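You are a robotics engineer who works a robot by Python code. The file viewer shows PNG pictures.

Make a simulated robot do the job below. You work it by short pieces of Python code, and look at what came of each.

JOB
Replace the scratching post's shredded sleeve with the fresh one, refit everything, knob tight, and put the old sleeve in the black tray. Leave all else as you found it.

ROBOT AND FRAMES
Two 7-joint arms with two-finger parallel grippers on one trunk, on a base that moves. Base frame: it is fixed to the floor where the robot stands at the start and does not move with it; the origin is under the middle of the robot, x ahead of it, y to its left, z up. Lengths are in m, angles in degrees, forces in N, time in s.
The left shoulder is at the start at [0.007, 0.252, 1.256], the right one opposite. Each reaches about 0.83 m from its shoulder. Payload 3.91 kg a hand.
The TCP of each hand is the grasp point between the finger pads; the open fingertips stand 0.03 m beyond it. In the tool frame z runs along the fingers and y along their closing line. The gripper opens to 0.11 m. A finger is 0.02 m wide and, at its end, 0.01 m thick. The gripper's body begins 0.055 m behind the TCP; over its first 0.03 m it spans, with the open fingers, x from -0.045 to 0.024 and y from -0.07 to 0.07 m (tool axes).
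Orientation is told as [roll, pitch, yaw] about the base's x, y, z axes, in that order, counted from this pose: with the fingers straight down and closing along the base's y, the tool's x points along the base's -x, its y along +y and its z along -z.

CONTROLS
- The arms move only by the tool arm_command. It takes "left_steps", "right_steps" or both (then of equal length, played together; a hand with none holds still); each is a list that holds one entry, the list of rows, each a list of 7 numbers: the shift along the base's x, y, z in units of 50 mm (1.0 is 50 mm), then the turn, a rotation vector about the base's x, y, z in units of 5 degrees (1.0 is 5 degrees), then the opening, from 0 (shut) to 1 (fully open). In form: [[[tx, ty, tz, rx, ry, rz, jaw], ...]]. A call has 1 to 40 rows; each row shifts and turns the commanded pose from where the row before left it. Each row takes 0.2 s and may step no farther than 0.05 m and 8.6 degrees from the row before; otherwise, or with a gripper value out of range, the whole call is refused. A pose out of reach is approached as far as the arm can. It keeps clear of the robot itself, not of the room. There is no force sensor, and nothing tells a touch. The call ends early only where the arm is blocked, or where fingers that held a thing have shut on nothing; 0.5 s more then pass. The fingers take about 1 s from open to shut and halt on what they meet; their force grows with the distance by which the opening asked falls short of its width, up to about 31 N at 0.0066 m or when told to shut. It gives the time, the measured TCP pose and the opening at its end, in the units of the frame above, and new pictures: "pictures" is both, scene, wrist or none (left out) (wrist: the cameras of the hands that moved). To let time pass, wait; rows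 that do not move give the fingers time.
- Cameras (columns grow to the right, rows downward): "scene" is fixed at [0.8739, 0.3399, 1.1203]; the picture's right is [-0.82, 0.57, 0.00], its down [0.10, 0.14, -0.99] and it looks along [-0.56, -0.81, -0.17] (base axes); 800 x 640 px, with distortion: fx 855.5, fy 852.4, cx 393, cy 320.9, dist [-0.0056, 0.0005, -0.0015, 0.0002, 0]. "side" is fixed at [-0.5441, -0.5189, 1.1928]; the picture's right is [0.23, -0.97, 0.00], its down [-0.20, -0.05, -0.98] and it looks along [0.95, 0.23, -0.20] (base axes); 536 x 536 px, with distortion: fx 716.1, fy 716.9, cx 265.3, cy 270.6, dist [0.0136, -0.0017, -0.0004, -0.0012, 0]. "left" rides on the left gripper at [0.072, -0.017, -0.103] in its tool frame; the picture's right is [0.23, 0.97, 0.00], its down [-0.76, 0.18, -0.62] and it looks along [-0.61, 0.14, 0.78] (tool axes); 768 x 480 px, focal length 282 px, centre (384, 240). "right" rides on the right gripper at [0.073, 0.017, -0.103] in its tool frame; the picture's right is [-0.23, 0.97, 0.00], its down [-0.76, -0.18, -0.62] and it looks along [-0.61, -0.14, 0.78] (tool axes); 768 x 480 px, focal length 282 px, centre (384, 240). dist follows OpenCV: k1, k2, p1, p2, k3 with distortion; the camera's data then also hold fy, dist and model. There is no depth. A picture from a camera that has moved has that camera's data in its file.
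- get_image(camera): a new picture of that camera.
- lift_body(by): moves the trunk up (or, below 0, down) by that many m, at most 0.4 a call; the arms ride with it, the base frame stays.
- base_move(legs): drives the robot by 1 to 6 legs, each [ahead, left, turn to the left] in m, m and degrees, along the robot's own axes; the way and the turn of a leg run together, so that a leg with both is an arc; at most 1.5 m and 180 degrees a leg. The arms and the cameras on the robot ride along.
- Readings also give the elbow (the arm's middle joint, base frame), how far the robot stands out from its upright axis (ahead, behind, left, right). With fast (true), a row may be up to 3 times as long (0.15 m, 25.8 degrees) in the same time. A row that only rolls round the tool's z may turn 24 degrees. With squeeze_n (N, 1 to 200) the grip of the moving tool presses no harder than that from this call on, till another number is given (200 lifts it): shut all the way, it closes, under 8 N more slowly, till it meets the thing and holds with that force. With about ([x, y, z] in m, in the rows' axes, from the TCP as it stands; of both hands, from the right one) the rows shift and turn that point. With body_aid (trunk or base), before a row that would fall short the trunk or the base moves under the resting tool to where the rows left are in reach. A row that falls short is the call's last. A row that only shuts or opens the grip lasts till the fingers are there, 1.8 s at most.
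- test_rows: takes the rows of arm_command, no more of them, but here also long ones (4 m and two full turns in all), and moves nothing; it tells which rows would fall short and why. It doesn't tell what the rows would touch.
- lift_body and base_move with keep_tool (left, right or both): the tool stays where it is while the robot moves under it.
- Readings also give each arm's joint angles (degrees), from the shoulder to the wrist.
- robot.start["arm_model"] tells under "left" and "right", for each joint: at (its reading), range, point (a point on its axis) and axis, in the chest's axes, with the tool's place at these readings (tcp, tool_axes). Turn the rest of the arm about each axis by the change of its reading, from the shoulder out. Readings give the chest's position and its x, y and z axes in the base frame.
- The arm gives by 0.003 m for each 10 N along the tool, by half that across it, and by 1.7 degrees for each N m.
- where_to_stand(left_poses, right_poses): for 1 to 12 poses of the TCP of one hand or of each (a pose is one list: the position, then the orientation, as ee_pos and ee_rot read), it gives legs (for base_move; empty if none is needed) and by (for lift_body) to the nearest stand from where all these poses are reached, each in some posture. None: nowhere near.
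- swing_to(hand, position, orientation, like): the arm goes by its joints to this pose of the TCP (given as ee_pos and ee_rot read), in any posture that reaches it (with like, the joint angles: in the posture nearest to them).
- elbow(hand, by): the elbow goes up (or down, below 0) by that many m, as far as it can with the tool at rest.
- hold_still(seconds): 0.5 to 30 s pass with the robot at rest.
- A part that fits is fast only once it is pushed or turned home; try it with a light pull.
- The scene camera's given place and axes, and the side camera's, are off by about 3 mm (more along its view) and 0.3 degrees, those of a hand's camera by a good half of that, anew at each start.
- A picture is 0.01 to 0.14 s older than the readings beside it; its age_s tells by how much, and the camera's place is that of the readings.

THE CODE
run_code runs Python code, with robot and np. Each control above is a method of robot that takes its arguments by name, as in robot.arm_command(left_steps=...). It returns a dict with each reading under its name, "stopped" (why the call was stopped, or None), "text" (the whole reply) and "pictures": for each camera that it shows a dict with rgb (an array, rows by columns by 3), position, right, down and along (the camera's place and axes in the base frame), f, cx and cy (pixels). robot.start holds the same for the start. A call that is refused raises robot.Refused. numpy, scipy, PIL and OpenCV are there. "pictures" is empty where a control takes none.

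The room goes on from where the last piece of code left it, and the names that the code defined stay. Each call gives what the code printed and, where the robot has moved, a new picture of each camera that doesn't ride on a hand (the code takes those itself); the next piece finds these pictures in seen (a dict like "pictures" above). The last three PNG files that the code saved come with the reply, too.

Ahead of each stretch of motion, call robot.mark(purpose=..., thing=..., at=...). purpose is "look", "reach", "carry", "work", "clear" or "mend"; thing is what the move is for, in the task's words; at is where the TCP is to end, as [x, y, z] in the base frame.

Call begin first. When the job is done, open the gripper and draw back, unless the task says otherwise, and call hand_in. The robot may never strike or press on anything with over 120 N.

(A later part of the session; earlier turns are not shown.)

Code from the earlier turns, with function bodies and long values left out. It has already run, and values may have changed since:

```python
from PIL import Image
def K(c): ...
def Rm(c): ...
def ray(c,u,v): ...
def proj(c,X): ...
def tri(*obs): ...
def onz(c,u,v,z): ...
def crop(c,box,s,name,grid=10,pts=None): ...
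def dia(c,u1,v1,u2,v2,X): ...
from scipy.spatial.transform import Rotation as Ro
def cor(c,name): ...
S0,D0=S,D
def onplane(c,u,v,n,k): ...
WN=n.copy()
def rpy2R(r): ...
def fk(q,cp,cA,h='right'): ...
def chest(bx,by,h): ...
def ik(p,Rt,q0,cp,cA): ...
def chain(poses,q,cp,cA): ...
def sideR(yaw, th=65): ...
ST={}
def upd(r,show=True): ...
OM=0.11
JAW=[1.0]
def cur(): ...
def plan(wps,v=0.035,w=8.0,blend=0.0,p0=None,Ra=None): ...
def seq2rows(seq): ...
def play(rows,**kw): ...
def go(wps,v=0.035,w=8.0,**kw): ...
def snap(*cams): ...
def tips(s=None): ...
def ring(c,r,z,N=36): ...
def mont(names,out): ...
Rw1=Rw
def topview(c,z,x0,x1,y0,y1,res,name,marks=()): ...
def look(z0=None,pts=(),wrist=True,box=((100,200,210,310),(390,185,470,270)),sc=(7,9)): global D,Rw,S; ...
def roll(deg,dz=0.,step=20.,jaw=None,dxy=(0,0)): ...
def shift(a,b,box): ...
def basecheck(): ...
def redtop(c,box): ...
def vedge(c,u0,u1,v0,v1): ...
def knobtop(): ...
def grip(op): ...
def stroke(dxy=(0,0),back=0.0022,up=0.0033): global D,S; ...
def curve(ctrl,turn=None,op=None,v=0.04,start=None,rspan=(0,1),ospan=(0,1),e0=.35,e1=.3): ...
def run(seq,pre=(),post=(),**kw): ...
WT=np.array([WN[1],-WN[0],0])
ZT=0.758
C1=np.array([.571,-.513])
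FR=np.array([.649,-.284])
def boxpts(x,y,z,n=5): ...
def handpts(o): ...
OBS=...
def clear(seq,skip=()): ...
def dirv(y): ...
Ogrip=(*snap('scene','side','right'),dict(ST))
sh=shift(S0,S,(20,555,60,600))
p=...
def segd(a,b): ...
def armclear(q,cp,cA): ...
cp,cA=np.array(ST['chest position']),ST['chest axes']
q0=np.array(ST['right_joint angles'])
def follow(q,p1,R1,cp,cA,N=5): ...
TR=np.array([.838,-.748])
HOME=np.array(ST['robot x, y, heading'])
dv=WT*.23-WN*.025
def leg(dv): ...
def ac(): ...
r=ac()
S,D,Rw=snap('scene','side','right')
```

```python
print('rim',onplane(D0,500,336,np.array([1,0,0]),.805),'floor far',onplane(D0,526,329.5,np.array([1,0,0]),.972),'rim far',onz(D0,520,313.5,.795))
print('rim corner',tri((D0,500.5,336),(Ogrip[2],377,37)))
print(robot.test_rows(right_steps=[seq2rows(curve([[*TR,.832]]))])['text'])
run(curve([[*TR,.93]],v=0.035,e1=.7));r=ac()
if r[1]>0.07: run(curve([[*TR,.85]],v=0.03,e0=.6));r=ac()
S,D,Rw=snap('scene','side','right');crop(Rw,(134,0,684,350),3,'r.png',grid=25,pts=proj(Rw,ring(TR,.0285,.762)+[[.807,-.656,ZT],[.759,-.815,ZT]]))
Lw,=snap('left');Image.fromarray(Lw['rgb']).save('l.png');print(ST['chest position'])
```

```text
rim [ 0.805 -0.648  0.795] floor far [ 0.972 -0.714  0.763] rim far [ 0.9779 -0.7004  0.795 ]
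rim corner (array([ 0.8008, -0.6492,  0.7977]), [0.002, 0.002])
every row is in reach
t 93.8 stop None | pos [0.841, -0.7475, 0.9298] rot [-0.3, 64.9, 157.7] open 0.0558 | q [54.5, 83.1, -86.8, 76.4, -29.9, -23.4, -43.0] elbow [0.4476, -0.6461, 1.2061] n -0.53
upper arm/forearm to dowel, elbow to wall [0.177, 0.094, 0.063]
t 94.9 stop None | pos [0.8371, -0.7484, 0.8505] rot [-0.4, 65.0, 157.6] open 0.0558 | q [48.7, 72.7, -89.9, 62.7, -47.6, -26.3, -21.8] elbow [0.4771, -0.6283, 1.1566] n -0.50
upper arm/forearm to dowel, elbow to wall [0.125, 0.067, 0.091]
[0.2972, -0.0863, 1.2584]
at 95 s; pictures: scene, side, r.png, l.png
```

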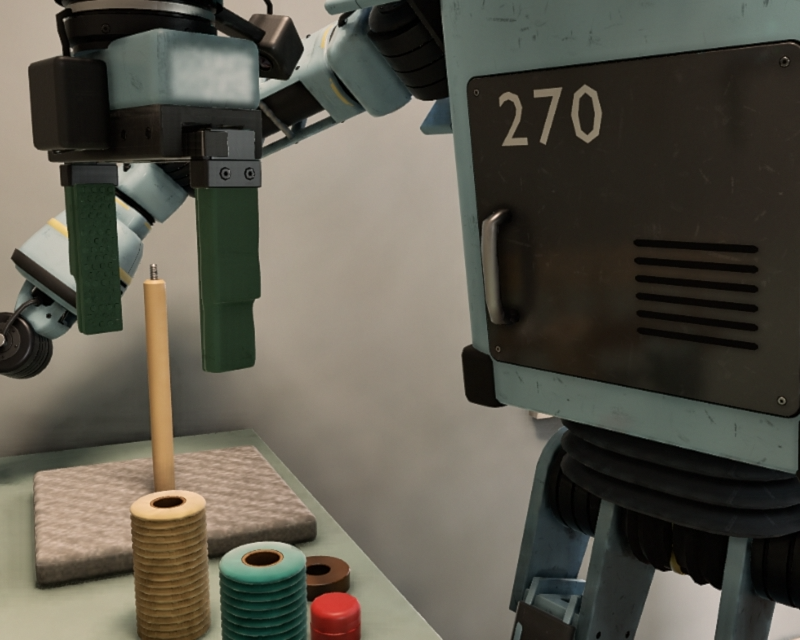

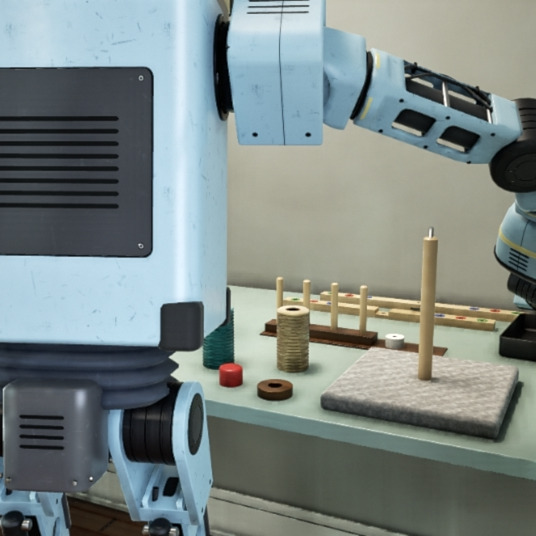

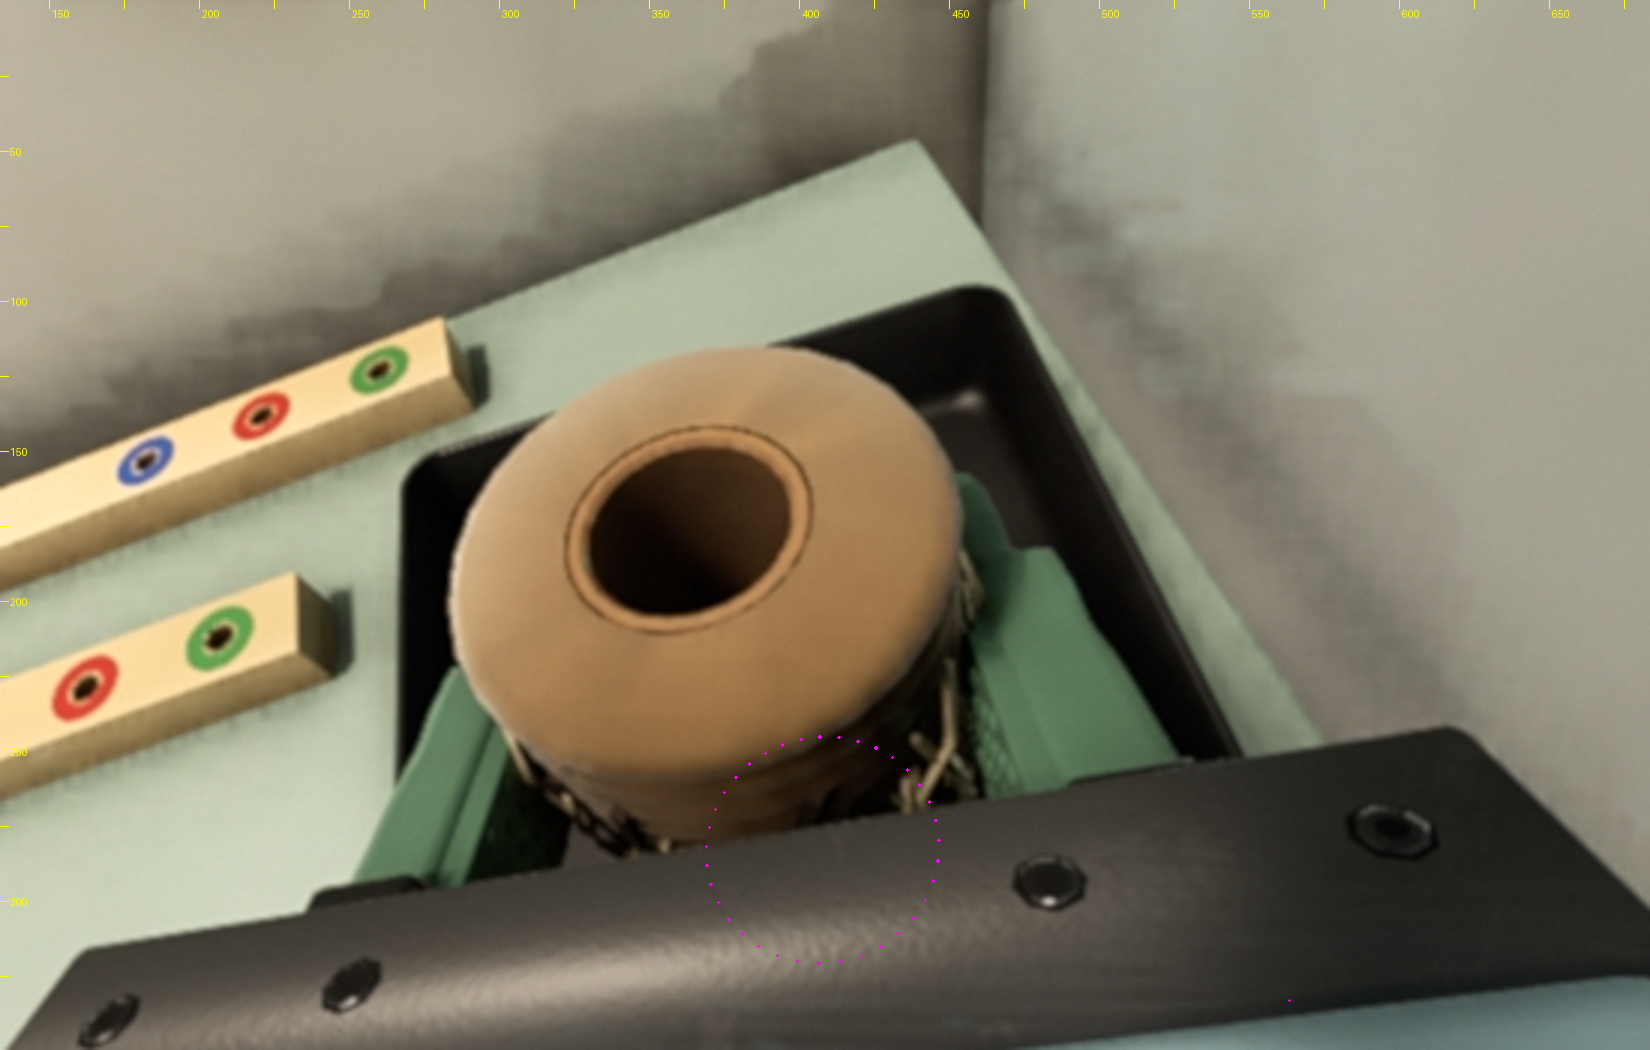

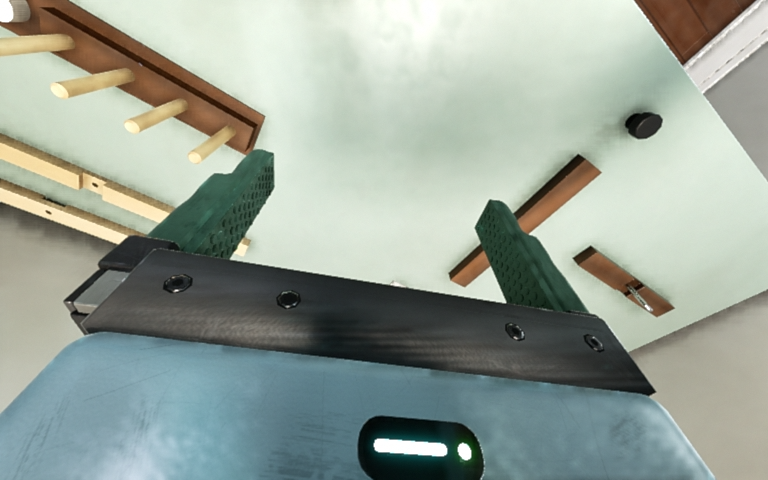

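```python
run(curve([[*TR,.834]],v=0.008));i1,=snap('right')
robot.mark(purpose='clear',thing='shredded sleeve',at=[*(TR-.02*dirv(-22)[:2]),1.1])
play(grip(0.086));i2,=snap('right');print('moved at release',shift(i1,i2,(310,130,420,220)))
p,_=cur()
run(curve([p-.012*dirv(-22)+[0,0,.03],p-.015*dirv(-22)+[0,0,.09]],v=0.03,e1=.8));ac()
Rw,=snap('right');Image.fromarray(Rw['rgb']).save('r.png')
```

```text
t 95.7 stop None | pos [0.8363, -0.7498, 0.8354] rot [-0.4, 65.2, 157.5] open 0.0558 | q [47.1, 70.1, -89.3, 58.6, -51.3, -26.4, -17.6] elbow [0.4808, -0.622, 1.1458] n -0.49
t 96.5 stop None | pos [0.8358, -0.7487, 0.833] rot [-0.4, 65.2, 157.5] open 0.0859 | q [46.9, 69.8, -89.3, 58.3, -51.5, -26.5, -17.3] elbow [0.4807, -0.6207, 1.1434] n -0.49
moved at release [-0.33 -6.62]
t 97.9 stop None | pos [0.8229, -0.7413, 0.9256] rot [-0.3, 65.1, 157.6] open 0.0859 | q [53.1, 85.0, -87.9, 80.2, -31.8, -26.5, -40.4] elbow [0.4365, -0.6525, 1.2119] n -0.53
upper arm/forearm to dowel, elbow to wall [0.186, 0.089, 0.058]
at 98 s; pictures: scene, side, r.png
```

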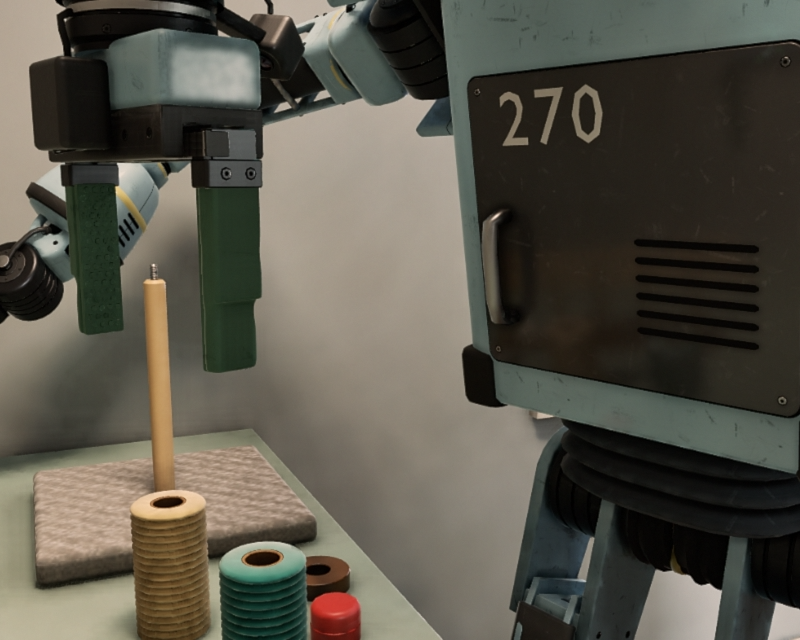

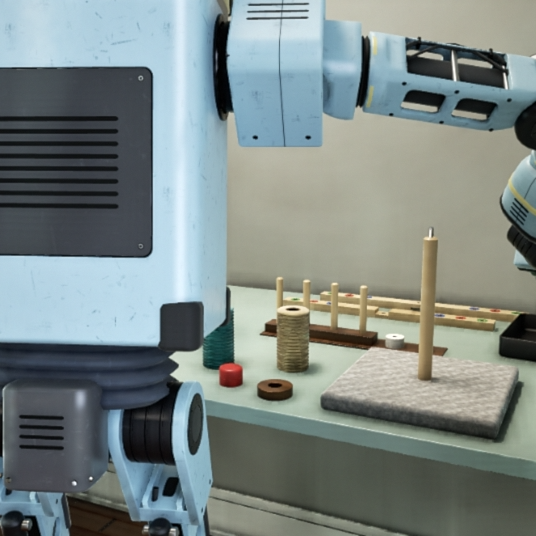

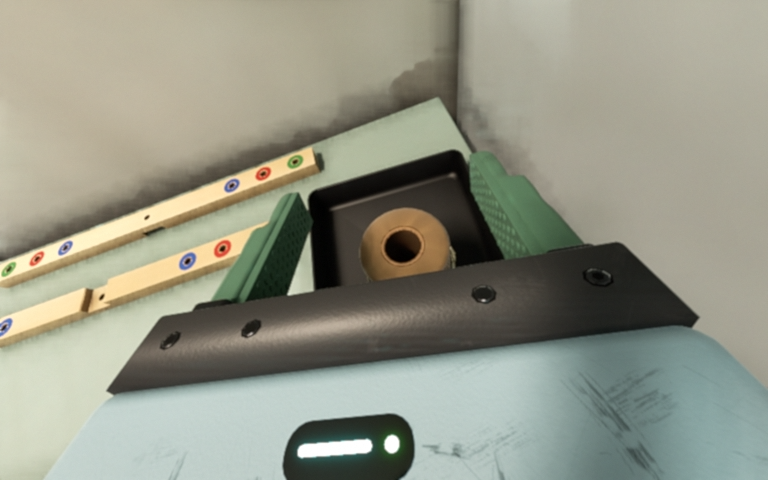

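```python
del OBS['old']
GF=np.array([*FR,ZT+.076])
robot.mark(purpose='reach',thing='fresh sleeve',at=GF.tolist())
run(curve([[.835,-.73,1.06],[.865,-.67,1.10]],e0=.7));r=ac()
upd(robot.base_move(legs=[leg(HOME[:2]-np.array(ST['robot x, y, heading'][:2]))]));print(ST['robot x, y, heading']);ac()
YF=-12
pre=GF-0.065*dirv(YF)+[0,0,.03]
seq=curve([[.61,-.40,1.13],[.55,-.28,1.06],GF-.10*dirv(YF)+[0,0,.07],pre],turn=sideR(YF),op=0.09)
if clear(seq)>0.015: run(seq)
ac()
look(box=((100,440,340,640),(230,270,350,400)),sc=(4,6),pts=ring(FR,.0285,.866)+tips())
```

```text
t 99.8 stop None | pos [0.8635, -0.6724, 1.0976] rot [-0.3, 65.1, 157.5] open 0.0859 | q [61.6, 93.0, -67.9, 100.9, 20.5, -37.3, -97.8] elbow [0.4113, -0.6591, 1.258] n -0.55
upper arm/forearm to dowel, elbow to wall [0.222, 0.134, 0.044]
t 101.9 stop None | pos [0.6429, -0.5926, 1.0975] rot [-0.3, 64.9, 157.6] open 0.0859 | q [61.6, 93.0, -67.9, 100.9, 21.0, -37.3, -98.3] elbow [0.1912, -0.5793, 1.2579] n -0.52
[0.0889, -0.0046, 8.0]
upper arm/forearm to dowel, elbow to wall [0.379, 0.098, 0.071]
clearance {'fresh': 0.027, 'teal': 0.039, 'rod': 0.053, 'knob': 0.058, 'cap': 0.071, 'plate': 0.059, 'peg': 0.223, 'peg2': 0.227}
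t 105.3 stop None | pos [0.5873, -0.2683, 0.8608] rot [0.1, 65.0, 168.0] open 0.089 | q [44.6, 53.4, -81.3, 108.0, -22.3, -72.9, -73.0] elbow [0.2964, -0.4849, 1.0786] n -0.40
upper arm/forearm to dowel, elbow to wall [0.21, 0.185, 0.192]
at 105 s; pictures: scene, side, m.png, r.png
```

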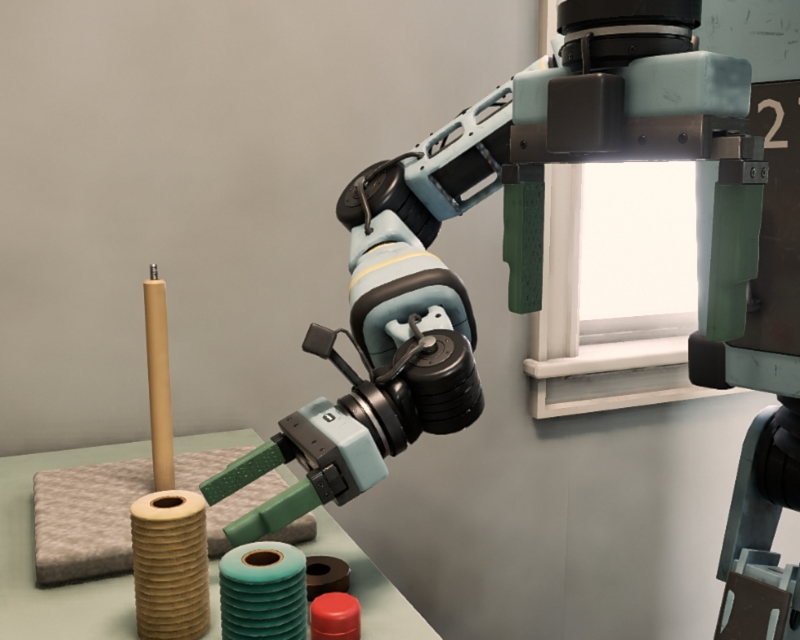

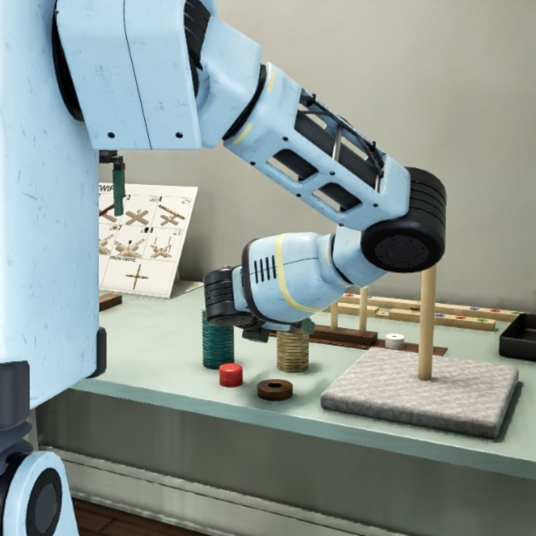

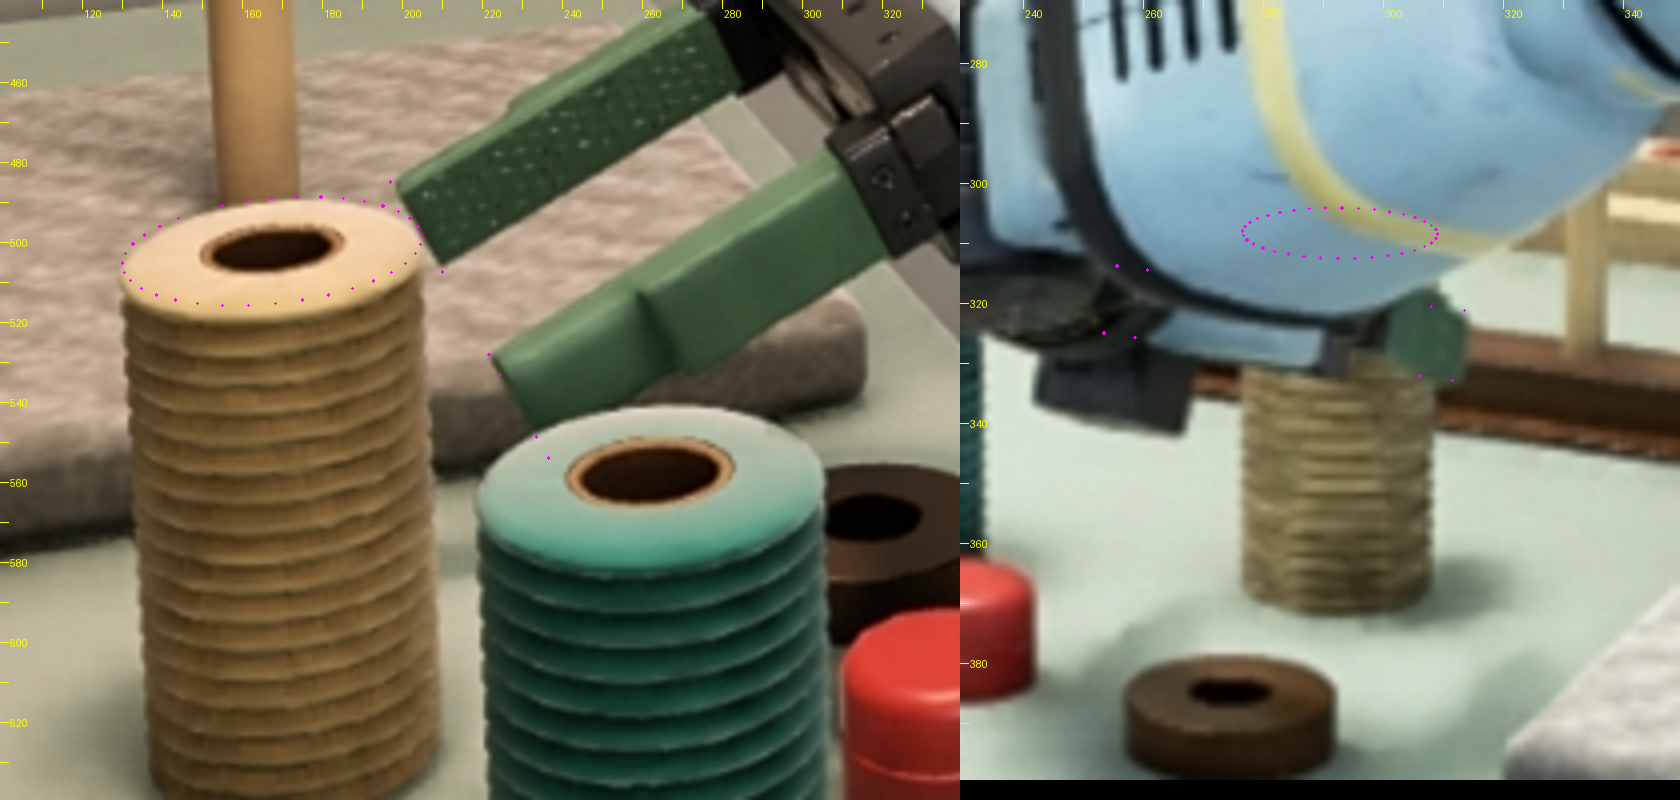

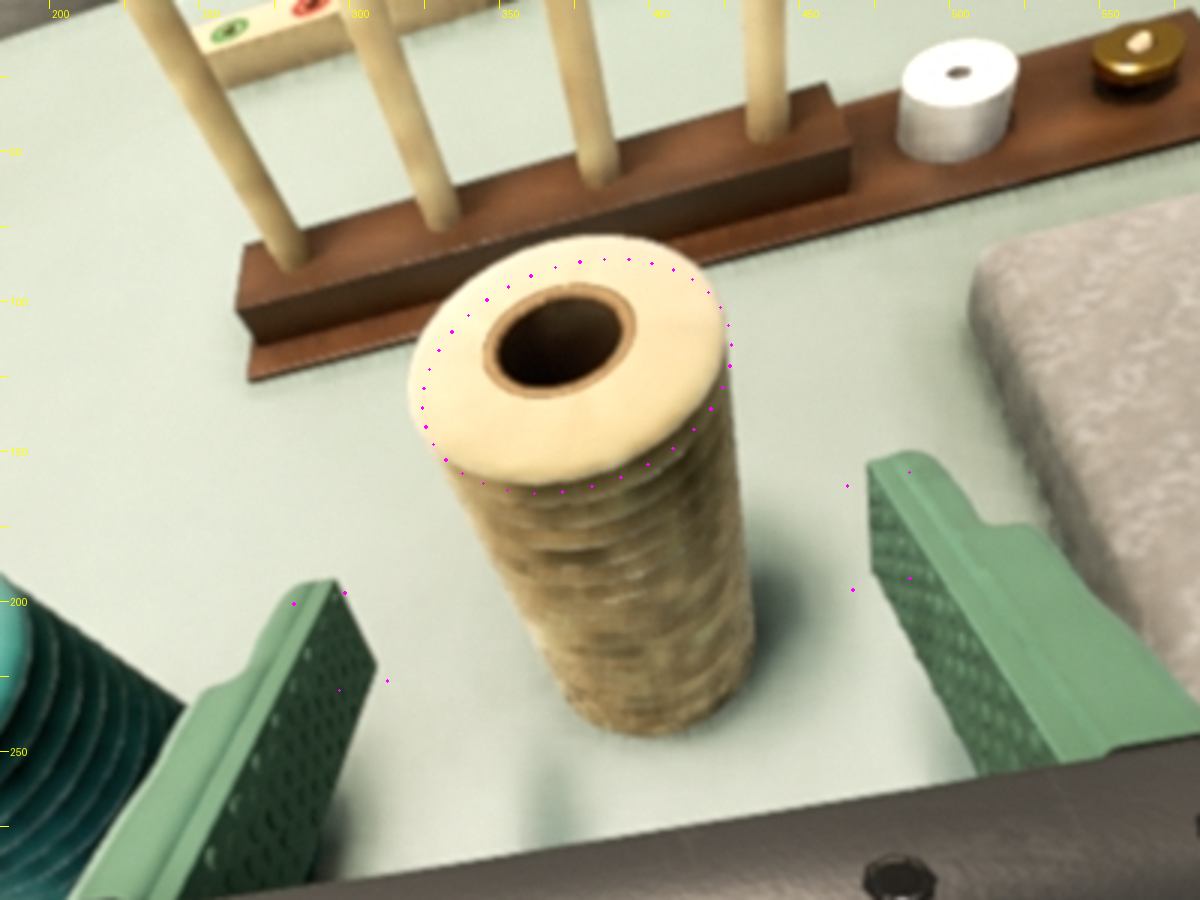

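```python
GF=np.array([.6485,-.2838,ZT+.076])
run(curve([GF],op=0.074,v=0.025))
p,_=cur();print('off',(p-GF).round(4))
d=GF-p
pre=[[*(0.7*d/.05),0,0,0,0.068/OM]] if np.abs(d[:2]).max()>0.0015 else []
play(pre+grip(0))
look(box=((100,440,340,640),(230,270,350,400)),sc=(4,6));Fgrip=(S,D,Rw,dict(ST))
```

```text
t 106.8 stop None | pos [0.6471, -0.2867, 0.8372] rot [0.1, 65.0, 168.0] open 0.0728 | q [48.2, 49.1, -81.5, 92.5, -20.9, -61.9, -71.1] elbow [0.3186, -0.4606, 1.0723] n -0.37
off [-0.0014 -0.0029  0.0032]
t 108.1 stop None | pos [0.6484, -0.2852, 0.8355] rot [0.3, 64.7, 168.3] open 0.0572 | q [48.3, 48.7, -81.5, 92.1, -20.7, -61.5, -71.4] elbow [0.3213, -0.4581, 1.0705] n -0.37
at 108 s; pictures: scene, side, m.png, r.png
```

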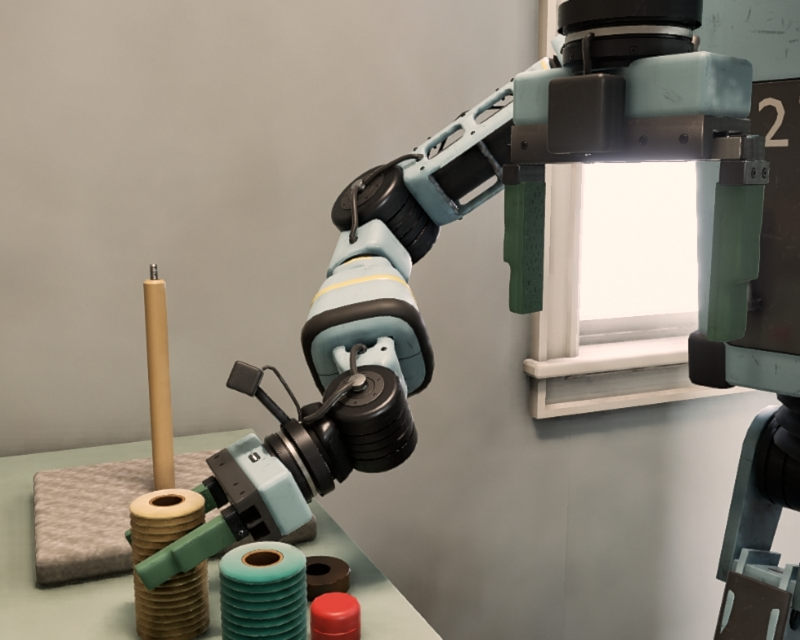

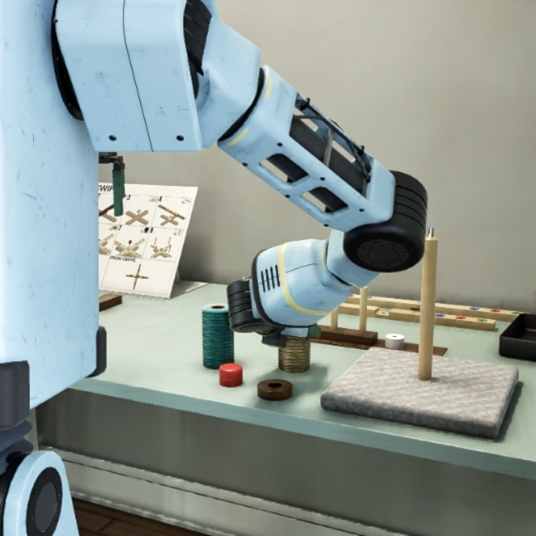

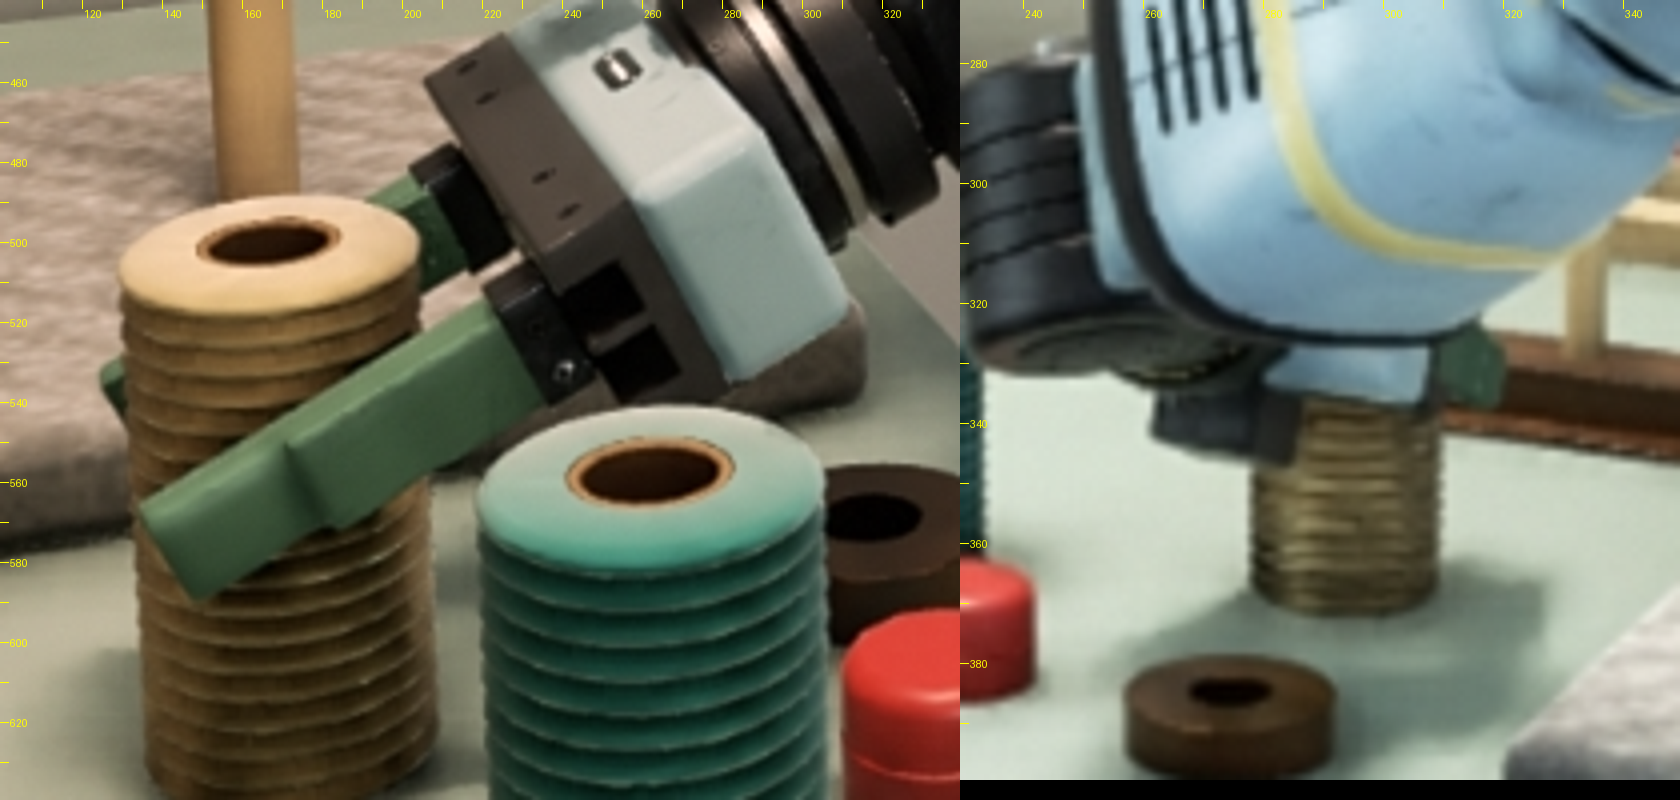

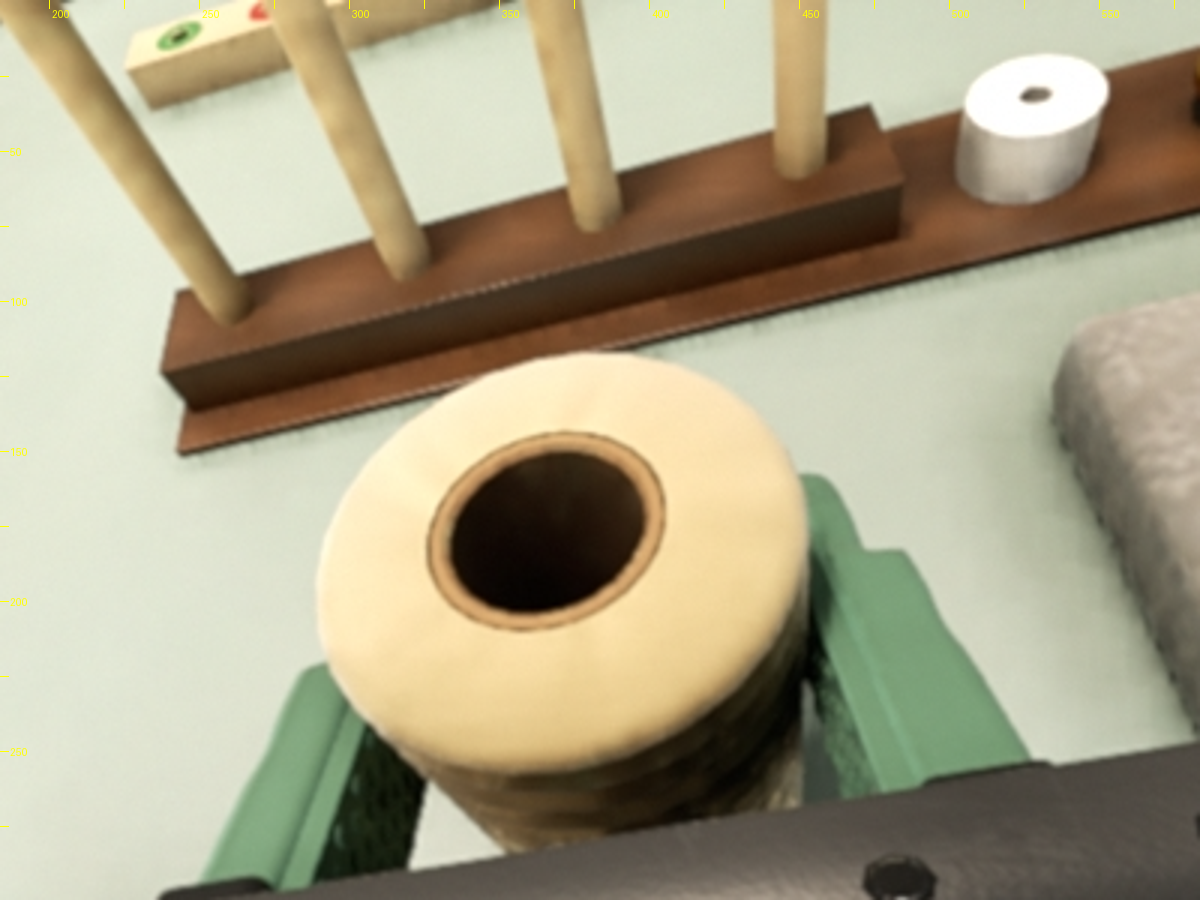

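```python
del OBS['fresh']
C1=np.array([.5703,-.5136])
robot.mark(purpose='carry',thing='fresh sleeve',at=[*C1,0.863])
p,_=cur()
seq=curve([p+[0,0,.2],[.62,-.33,1.17],[.575,-.48,1.15],[*C1,1.12]],turn=('z',-18))
gap=min(s[0][2]-.078-1.03 for s in seq if np.linalg.norm(s[0][:2]-C1)<.06);print('gap',gap)
if clear(seq)>0.015 and gap>.008: run(seq)
def hedges(c,v0,v1,u0,u1):
    """mean left/right silhouette edges against the plain wall"""
    out=[]
    for v in range(v0,v1):
        a=c['rgb'][v,u0:u1].astype(float);e=[]
        for b in (a,a[::-1]):
            bg=b[:3].mean(0);dd=np.linalg.norm(b-bg,axis=1);k=int(np.argmax(dd>24));full=dd[k:k+3].max();kk=int(np.argmax(dd>full/2))
            e.append(kk-1+(full/2-dd[kk-1])/(dd[kk]-dd[kk-1]))
        out.append((u0+e[0],u1-1-e[1],v))
    o=np.array(out);return np.median((o[:,0]+o[:,1])/2),o[:,2].mean(),np.median(o[:,1]-o[:,0])
def axis_at(z0,z1,r,c0=None):
    c0=C1 if c0 is None else c0;A=[];b=[];ws=[]
    for c in (S,D):
        a_,b_=proj(c,[[*c0,z1],[*c0,z0]]);w=r*c['f']/((np.array([*c0,z0])-c['position'])@c['along'])*1.04+9
        um=(a_[0]+b_[0])/2;u,v,wd=hedges(c,int(round(a_[1])),int(round(b_[1]))+1,int(um-w),int(um+w)+1)
        o,d=ray(c,u,v);nn=np.array([-d[1],d[0]]);A.append(nn);b.append(nn@o[:2]);ws.append(round(float(wd),1))
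    return np.linalg.solve(A,b).round(4),ws
look(box=((90,120,230,330),(390,130,480,270)),sc=(5,7),wrist=False,pts=ring(C1,.0285,1.045)+ring(C1,.0107,1.0,12))
print('rod',axis_at(.985,1.007,.011),axis_at(.94,.97,.011),'stud',axis_at(1.018,1.028,.004))
print('sleeve low',axis_at(1.046,1.064,.0285),'mid',axis_at(1.074,1.092,.0285))
```

```text
gap 0.01200000000000001
clearance {'teal': 0.031, 'rod': 0.069, 'knob': 0.039, 'cap': 0.053, 'plate': 0.035, 'peg': 0.161, 'peg2': 0.161}
t 111.3 stop None | pos [0.5685, -0.5151, 1.1185] rot [0.0, 64.8, 149.9] open 0.0572 | q [60.9, 98.4, -66.5, 126.3, 17.4, -63.8, -86.0] elbow [0.1664, -0.5845, 1.2773] n -0.53
rod (array([ 0.5702, -0.5141]), [21.6, 14.0]) (array([ 0.5703, -0.5134]), [21.9, 14.3]) stud (array([ 0.5703, -0.514 ]), [6.9, 3.6])
sleeve low (array([ 0.5701, -0.5159]), [56.6, 37.3]) mid (array([ 0.5706, -0.5157]), [56.4, 37.3])
at 111 s; pictures: scene, side, m.png
```

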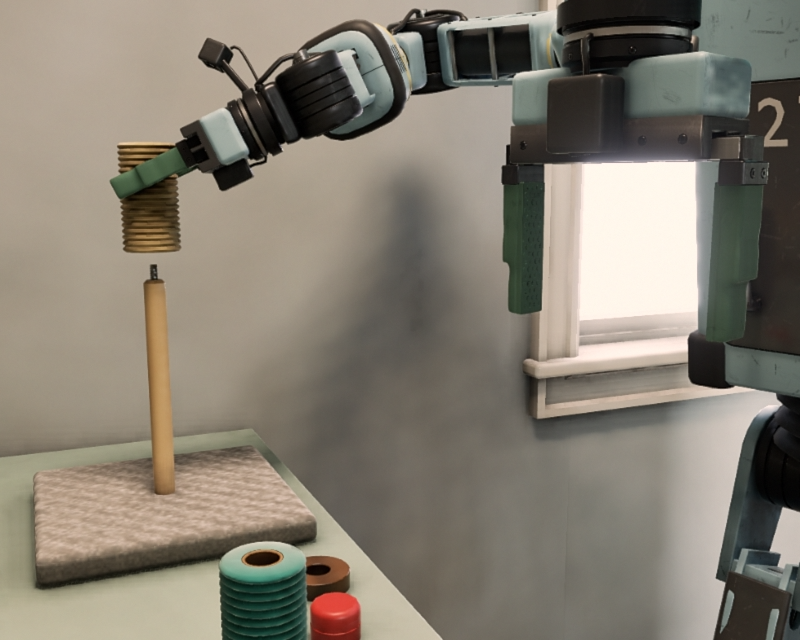

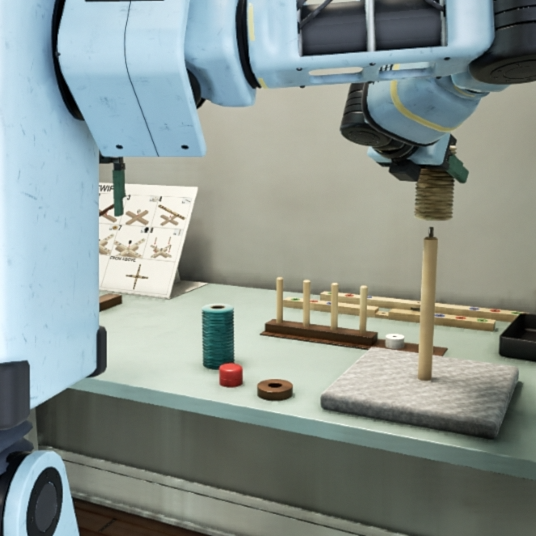

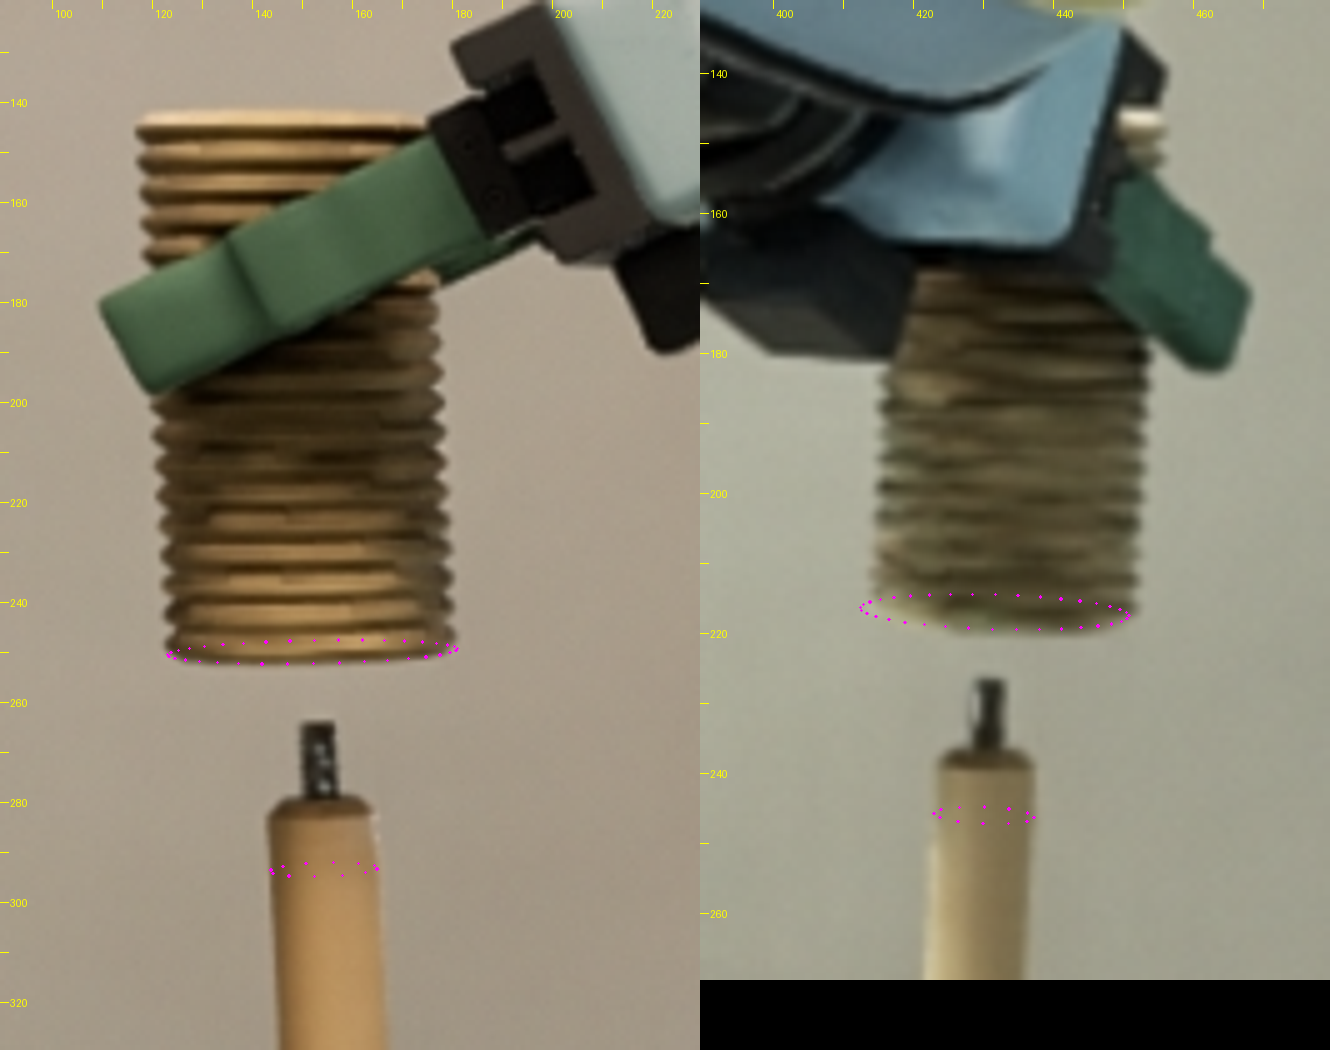

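```python
RODC=np.array([.5702,-.5139])
def delta(d,N=1,jaw=None,rv=(0,0,0)):
    j=JAW[0] if jaw is None else jaw/OM
    return [[*map(float,np.array(d)/N/.05),*map(float,np.array(rv)/N/5),j] for _ in range(N)]
def edge1(c,v,u0,u1,side):
    a=c['rgb'][v,u0:u1].astype(float);b=a if side<0 else a[::-1]
    bg=b[:3].mean(0);dd=np.linalg.norm(b-bg,axis=1);k=int(np.argmax(dd>24));full=dd[k:k+3].max();kk=int(np.argmax(dd>full/2))
    e=kk-1+(full/2-dd[kk-1])/(dd[kk]-dd[kk-1]);return u0+e if side<0 else u1-1-e
def edgeoff(c,z0,z1,side):
    a_,b_=proj(c,[[*RODC,z1],[*RODC,z0]]);out=[]
    for v in range(int(round(a_[1])),int(round(b_[1]))+1):
        w=40 if c is S else 27;um=int((a_[0]+b_[0])/2);o,d=ray(c,edge1(c,v,um-w,um+w,side),v);nn=np.array([-d[1],d[0]]);nn/=np.linalg.norm(nn);out.append(abs(nn@(RODC-o[:2])))
    return round(float(np.mean(out)),4)
print('scene left edge top/mid/low',edgeoff(S,1.13,1.148,-1),edgeoff(S,1.074,1.092,-1),edgeoff(S,1.048,1.066,-1),'right',edgeoff(S,1.092,1.11,1),edgeoff(S,1.074,1.092,1),edgeoff(S,1.048,1.066,1))
play(delta([0.0001,0.002,-0.024],3))
look(box=((90,140,230,330),(390,140,480,270)),sc=(5,7),wrist=False,pts=ring(RODC,.0285,1.021))
print('sleeve low',axis_at(1.023,1.041,.0285),'mid',axis_at(1.05,1.068,.0285))
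```

```text
scene left edge top/mid/low 0.0286 0.0282 0.028 right 0.0268 0.0268 0.0274
t 112.2 stop None | pos [0.5697, -0.5102, 1.0961] rot [0.1, 64.8, 150.0] open 0.0571 | q [58.8, 96.7, -68.7, 125.8, 12.8, -64.1, -82.2] elbow [0.1714, -0.585, 1.2674] n -0.53
sleeve low (array([ 0.57  , -0.5112]), [56.5, 37.0]) mid (array([ 0.5703, -0.5112]), [56.2, 37.2])
at 112 s; pictures: scene, side, m.png
```

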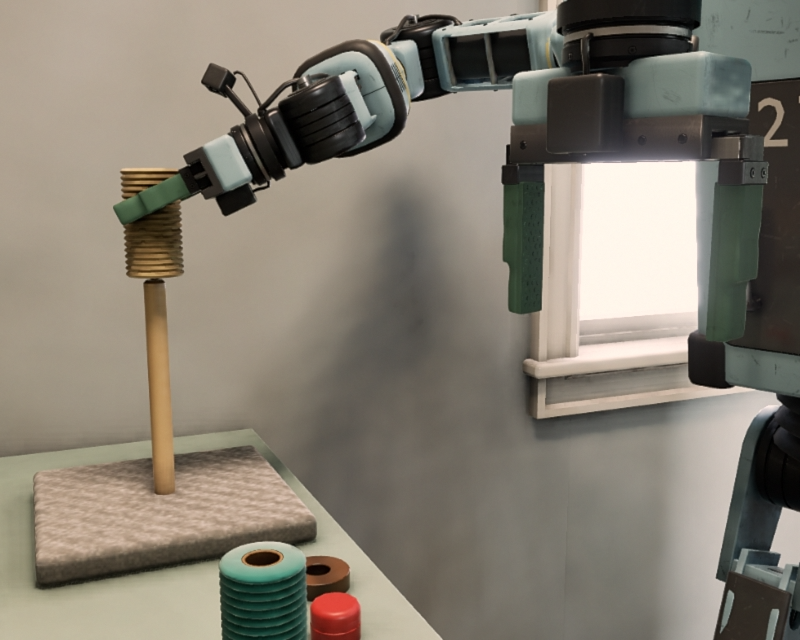

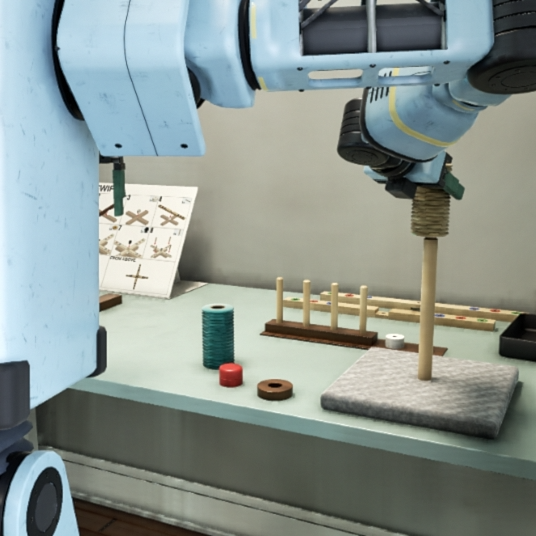

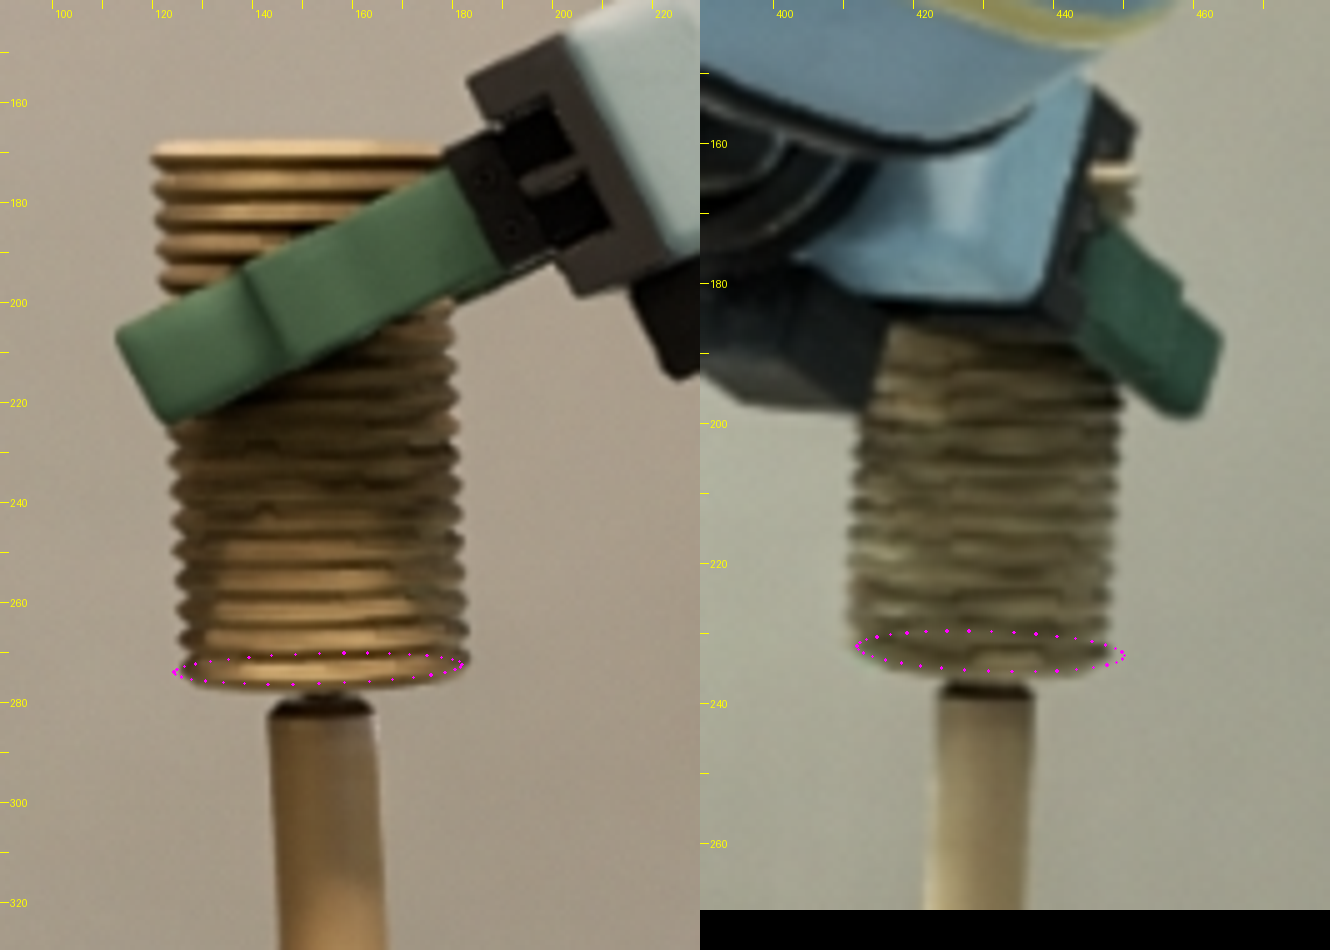

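```python
play(delta([0.0002,-0.0025,-0.001],2,rv=(-.15,-.42,0)),about=[0,0,-0.077])
S,D=snap('scene','side');c,w=axis_at(1.023,1.041,.0285);print('sleeve low',c,w,'mid',axis_at(1.05,1.068,.0285))
e=RODC-c
if np.abs(e).max()<0.0016:
    play(delta([*(e*.6),-0.003],1)+delta([0,0,-0.010],3))
    S,D=snap('scene','side')
look(box=((90,140,230,330),(390,140,480,270)),sc=(5,7));basecheck();print('in hand',shift(Fgrip[2],Rw,(315,135,420,220)))
```

```text
t 112.9 stop None | pos [0.5687, -0.5139, 1.0951] rot [0.1, 65.3, 150.1] open 0.0571 | q [58.6, 96.9, -69.0, 125.7, 11.9, -63.7, -81.6] elbow [0.1727, -0.5849, 1.2715] n -0.53
sleeve low [ 0.57  -0.513] [56.3, 37.2] mid (array([ 0.5699, -0.513 ]), [57.0, 37.5])
t 114.0 stop None | pos [0.5704, -0.513, 1.0812] rot [0.2, 65.3, 150.2] open 0.0571 | q [57.5, 95.9, -70.0, 124.8, 9.7, -63.5, -79.8] elbow [0.1758, -0.5807, 1.2682] n -0.52
base shift px [ 0.35 -0.79] [ 1.4  -0.57] None [1.89 1.24]
in hand [-0.25  0.03]
at 114 s; pictures: scene, side, m.png, r.png
```

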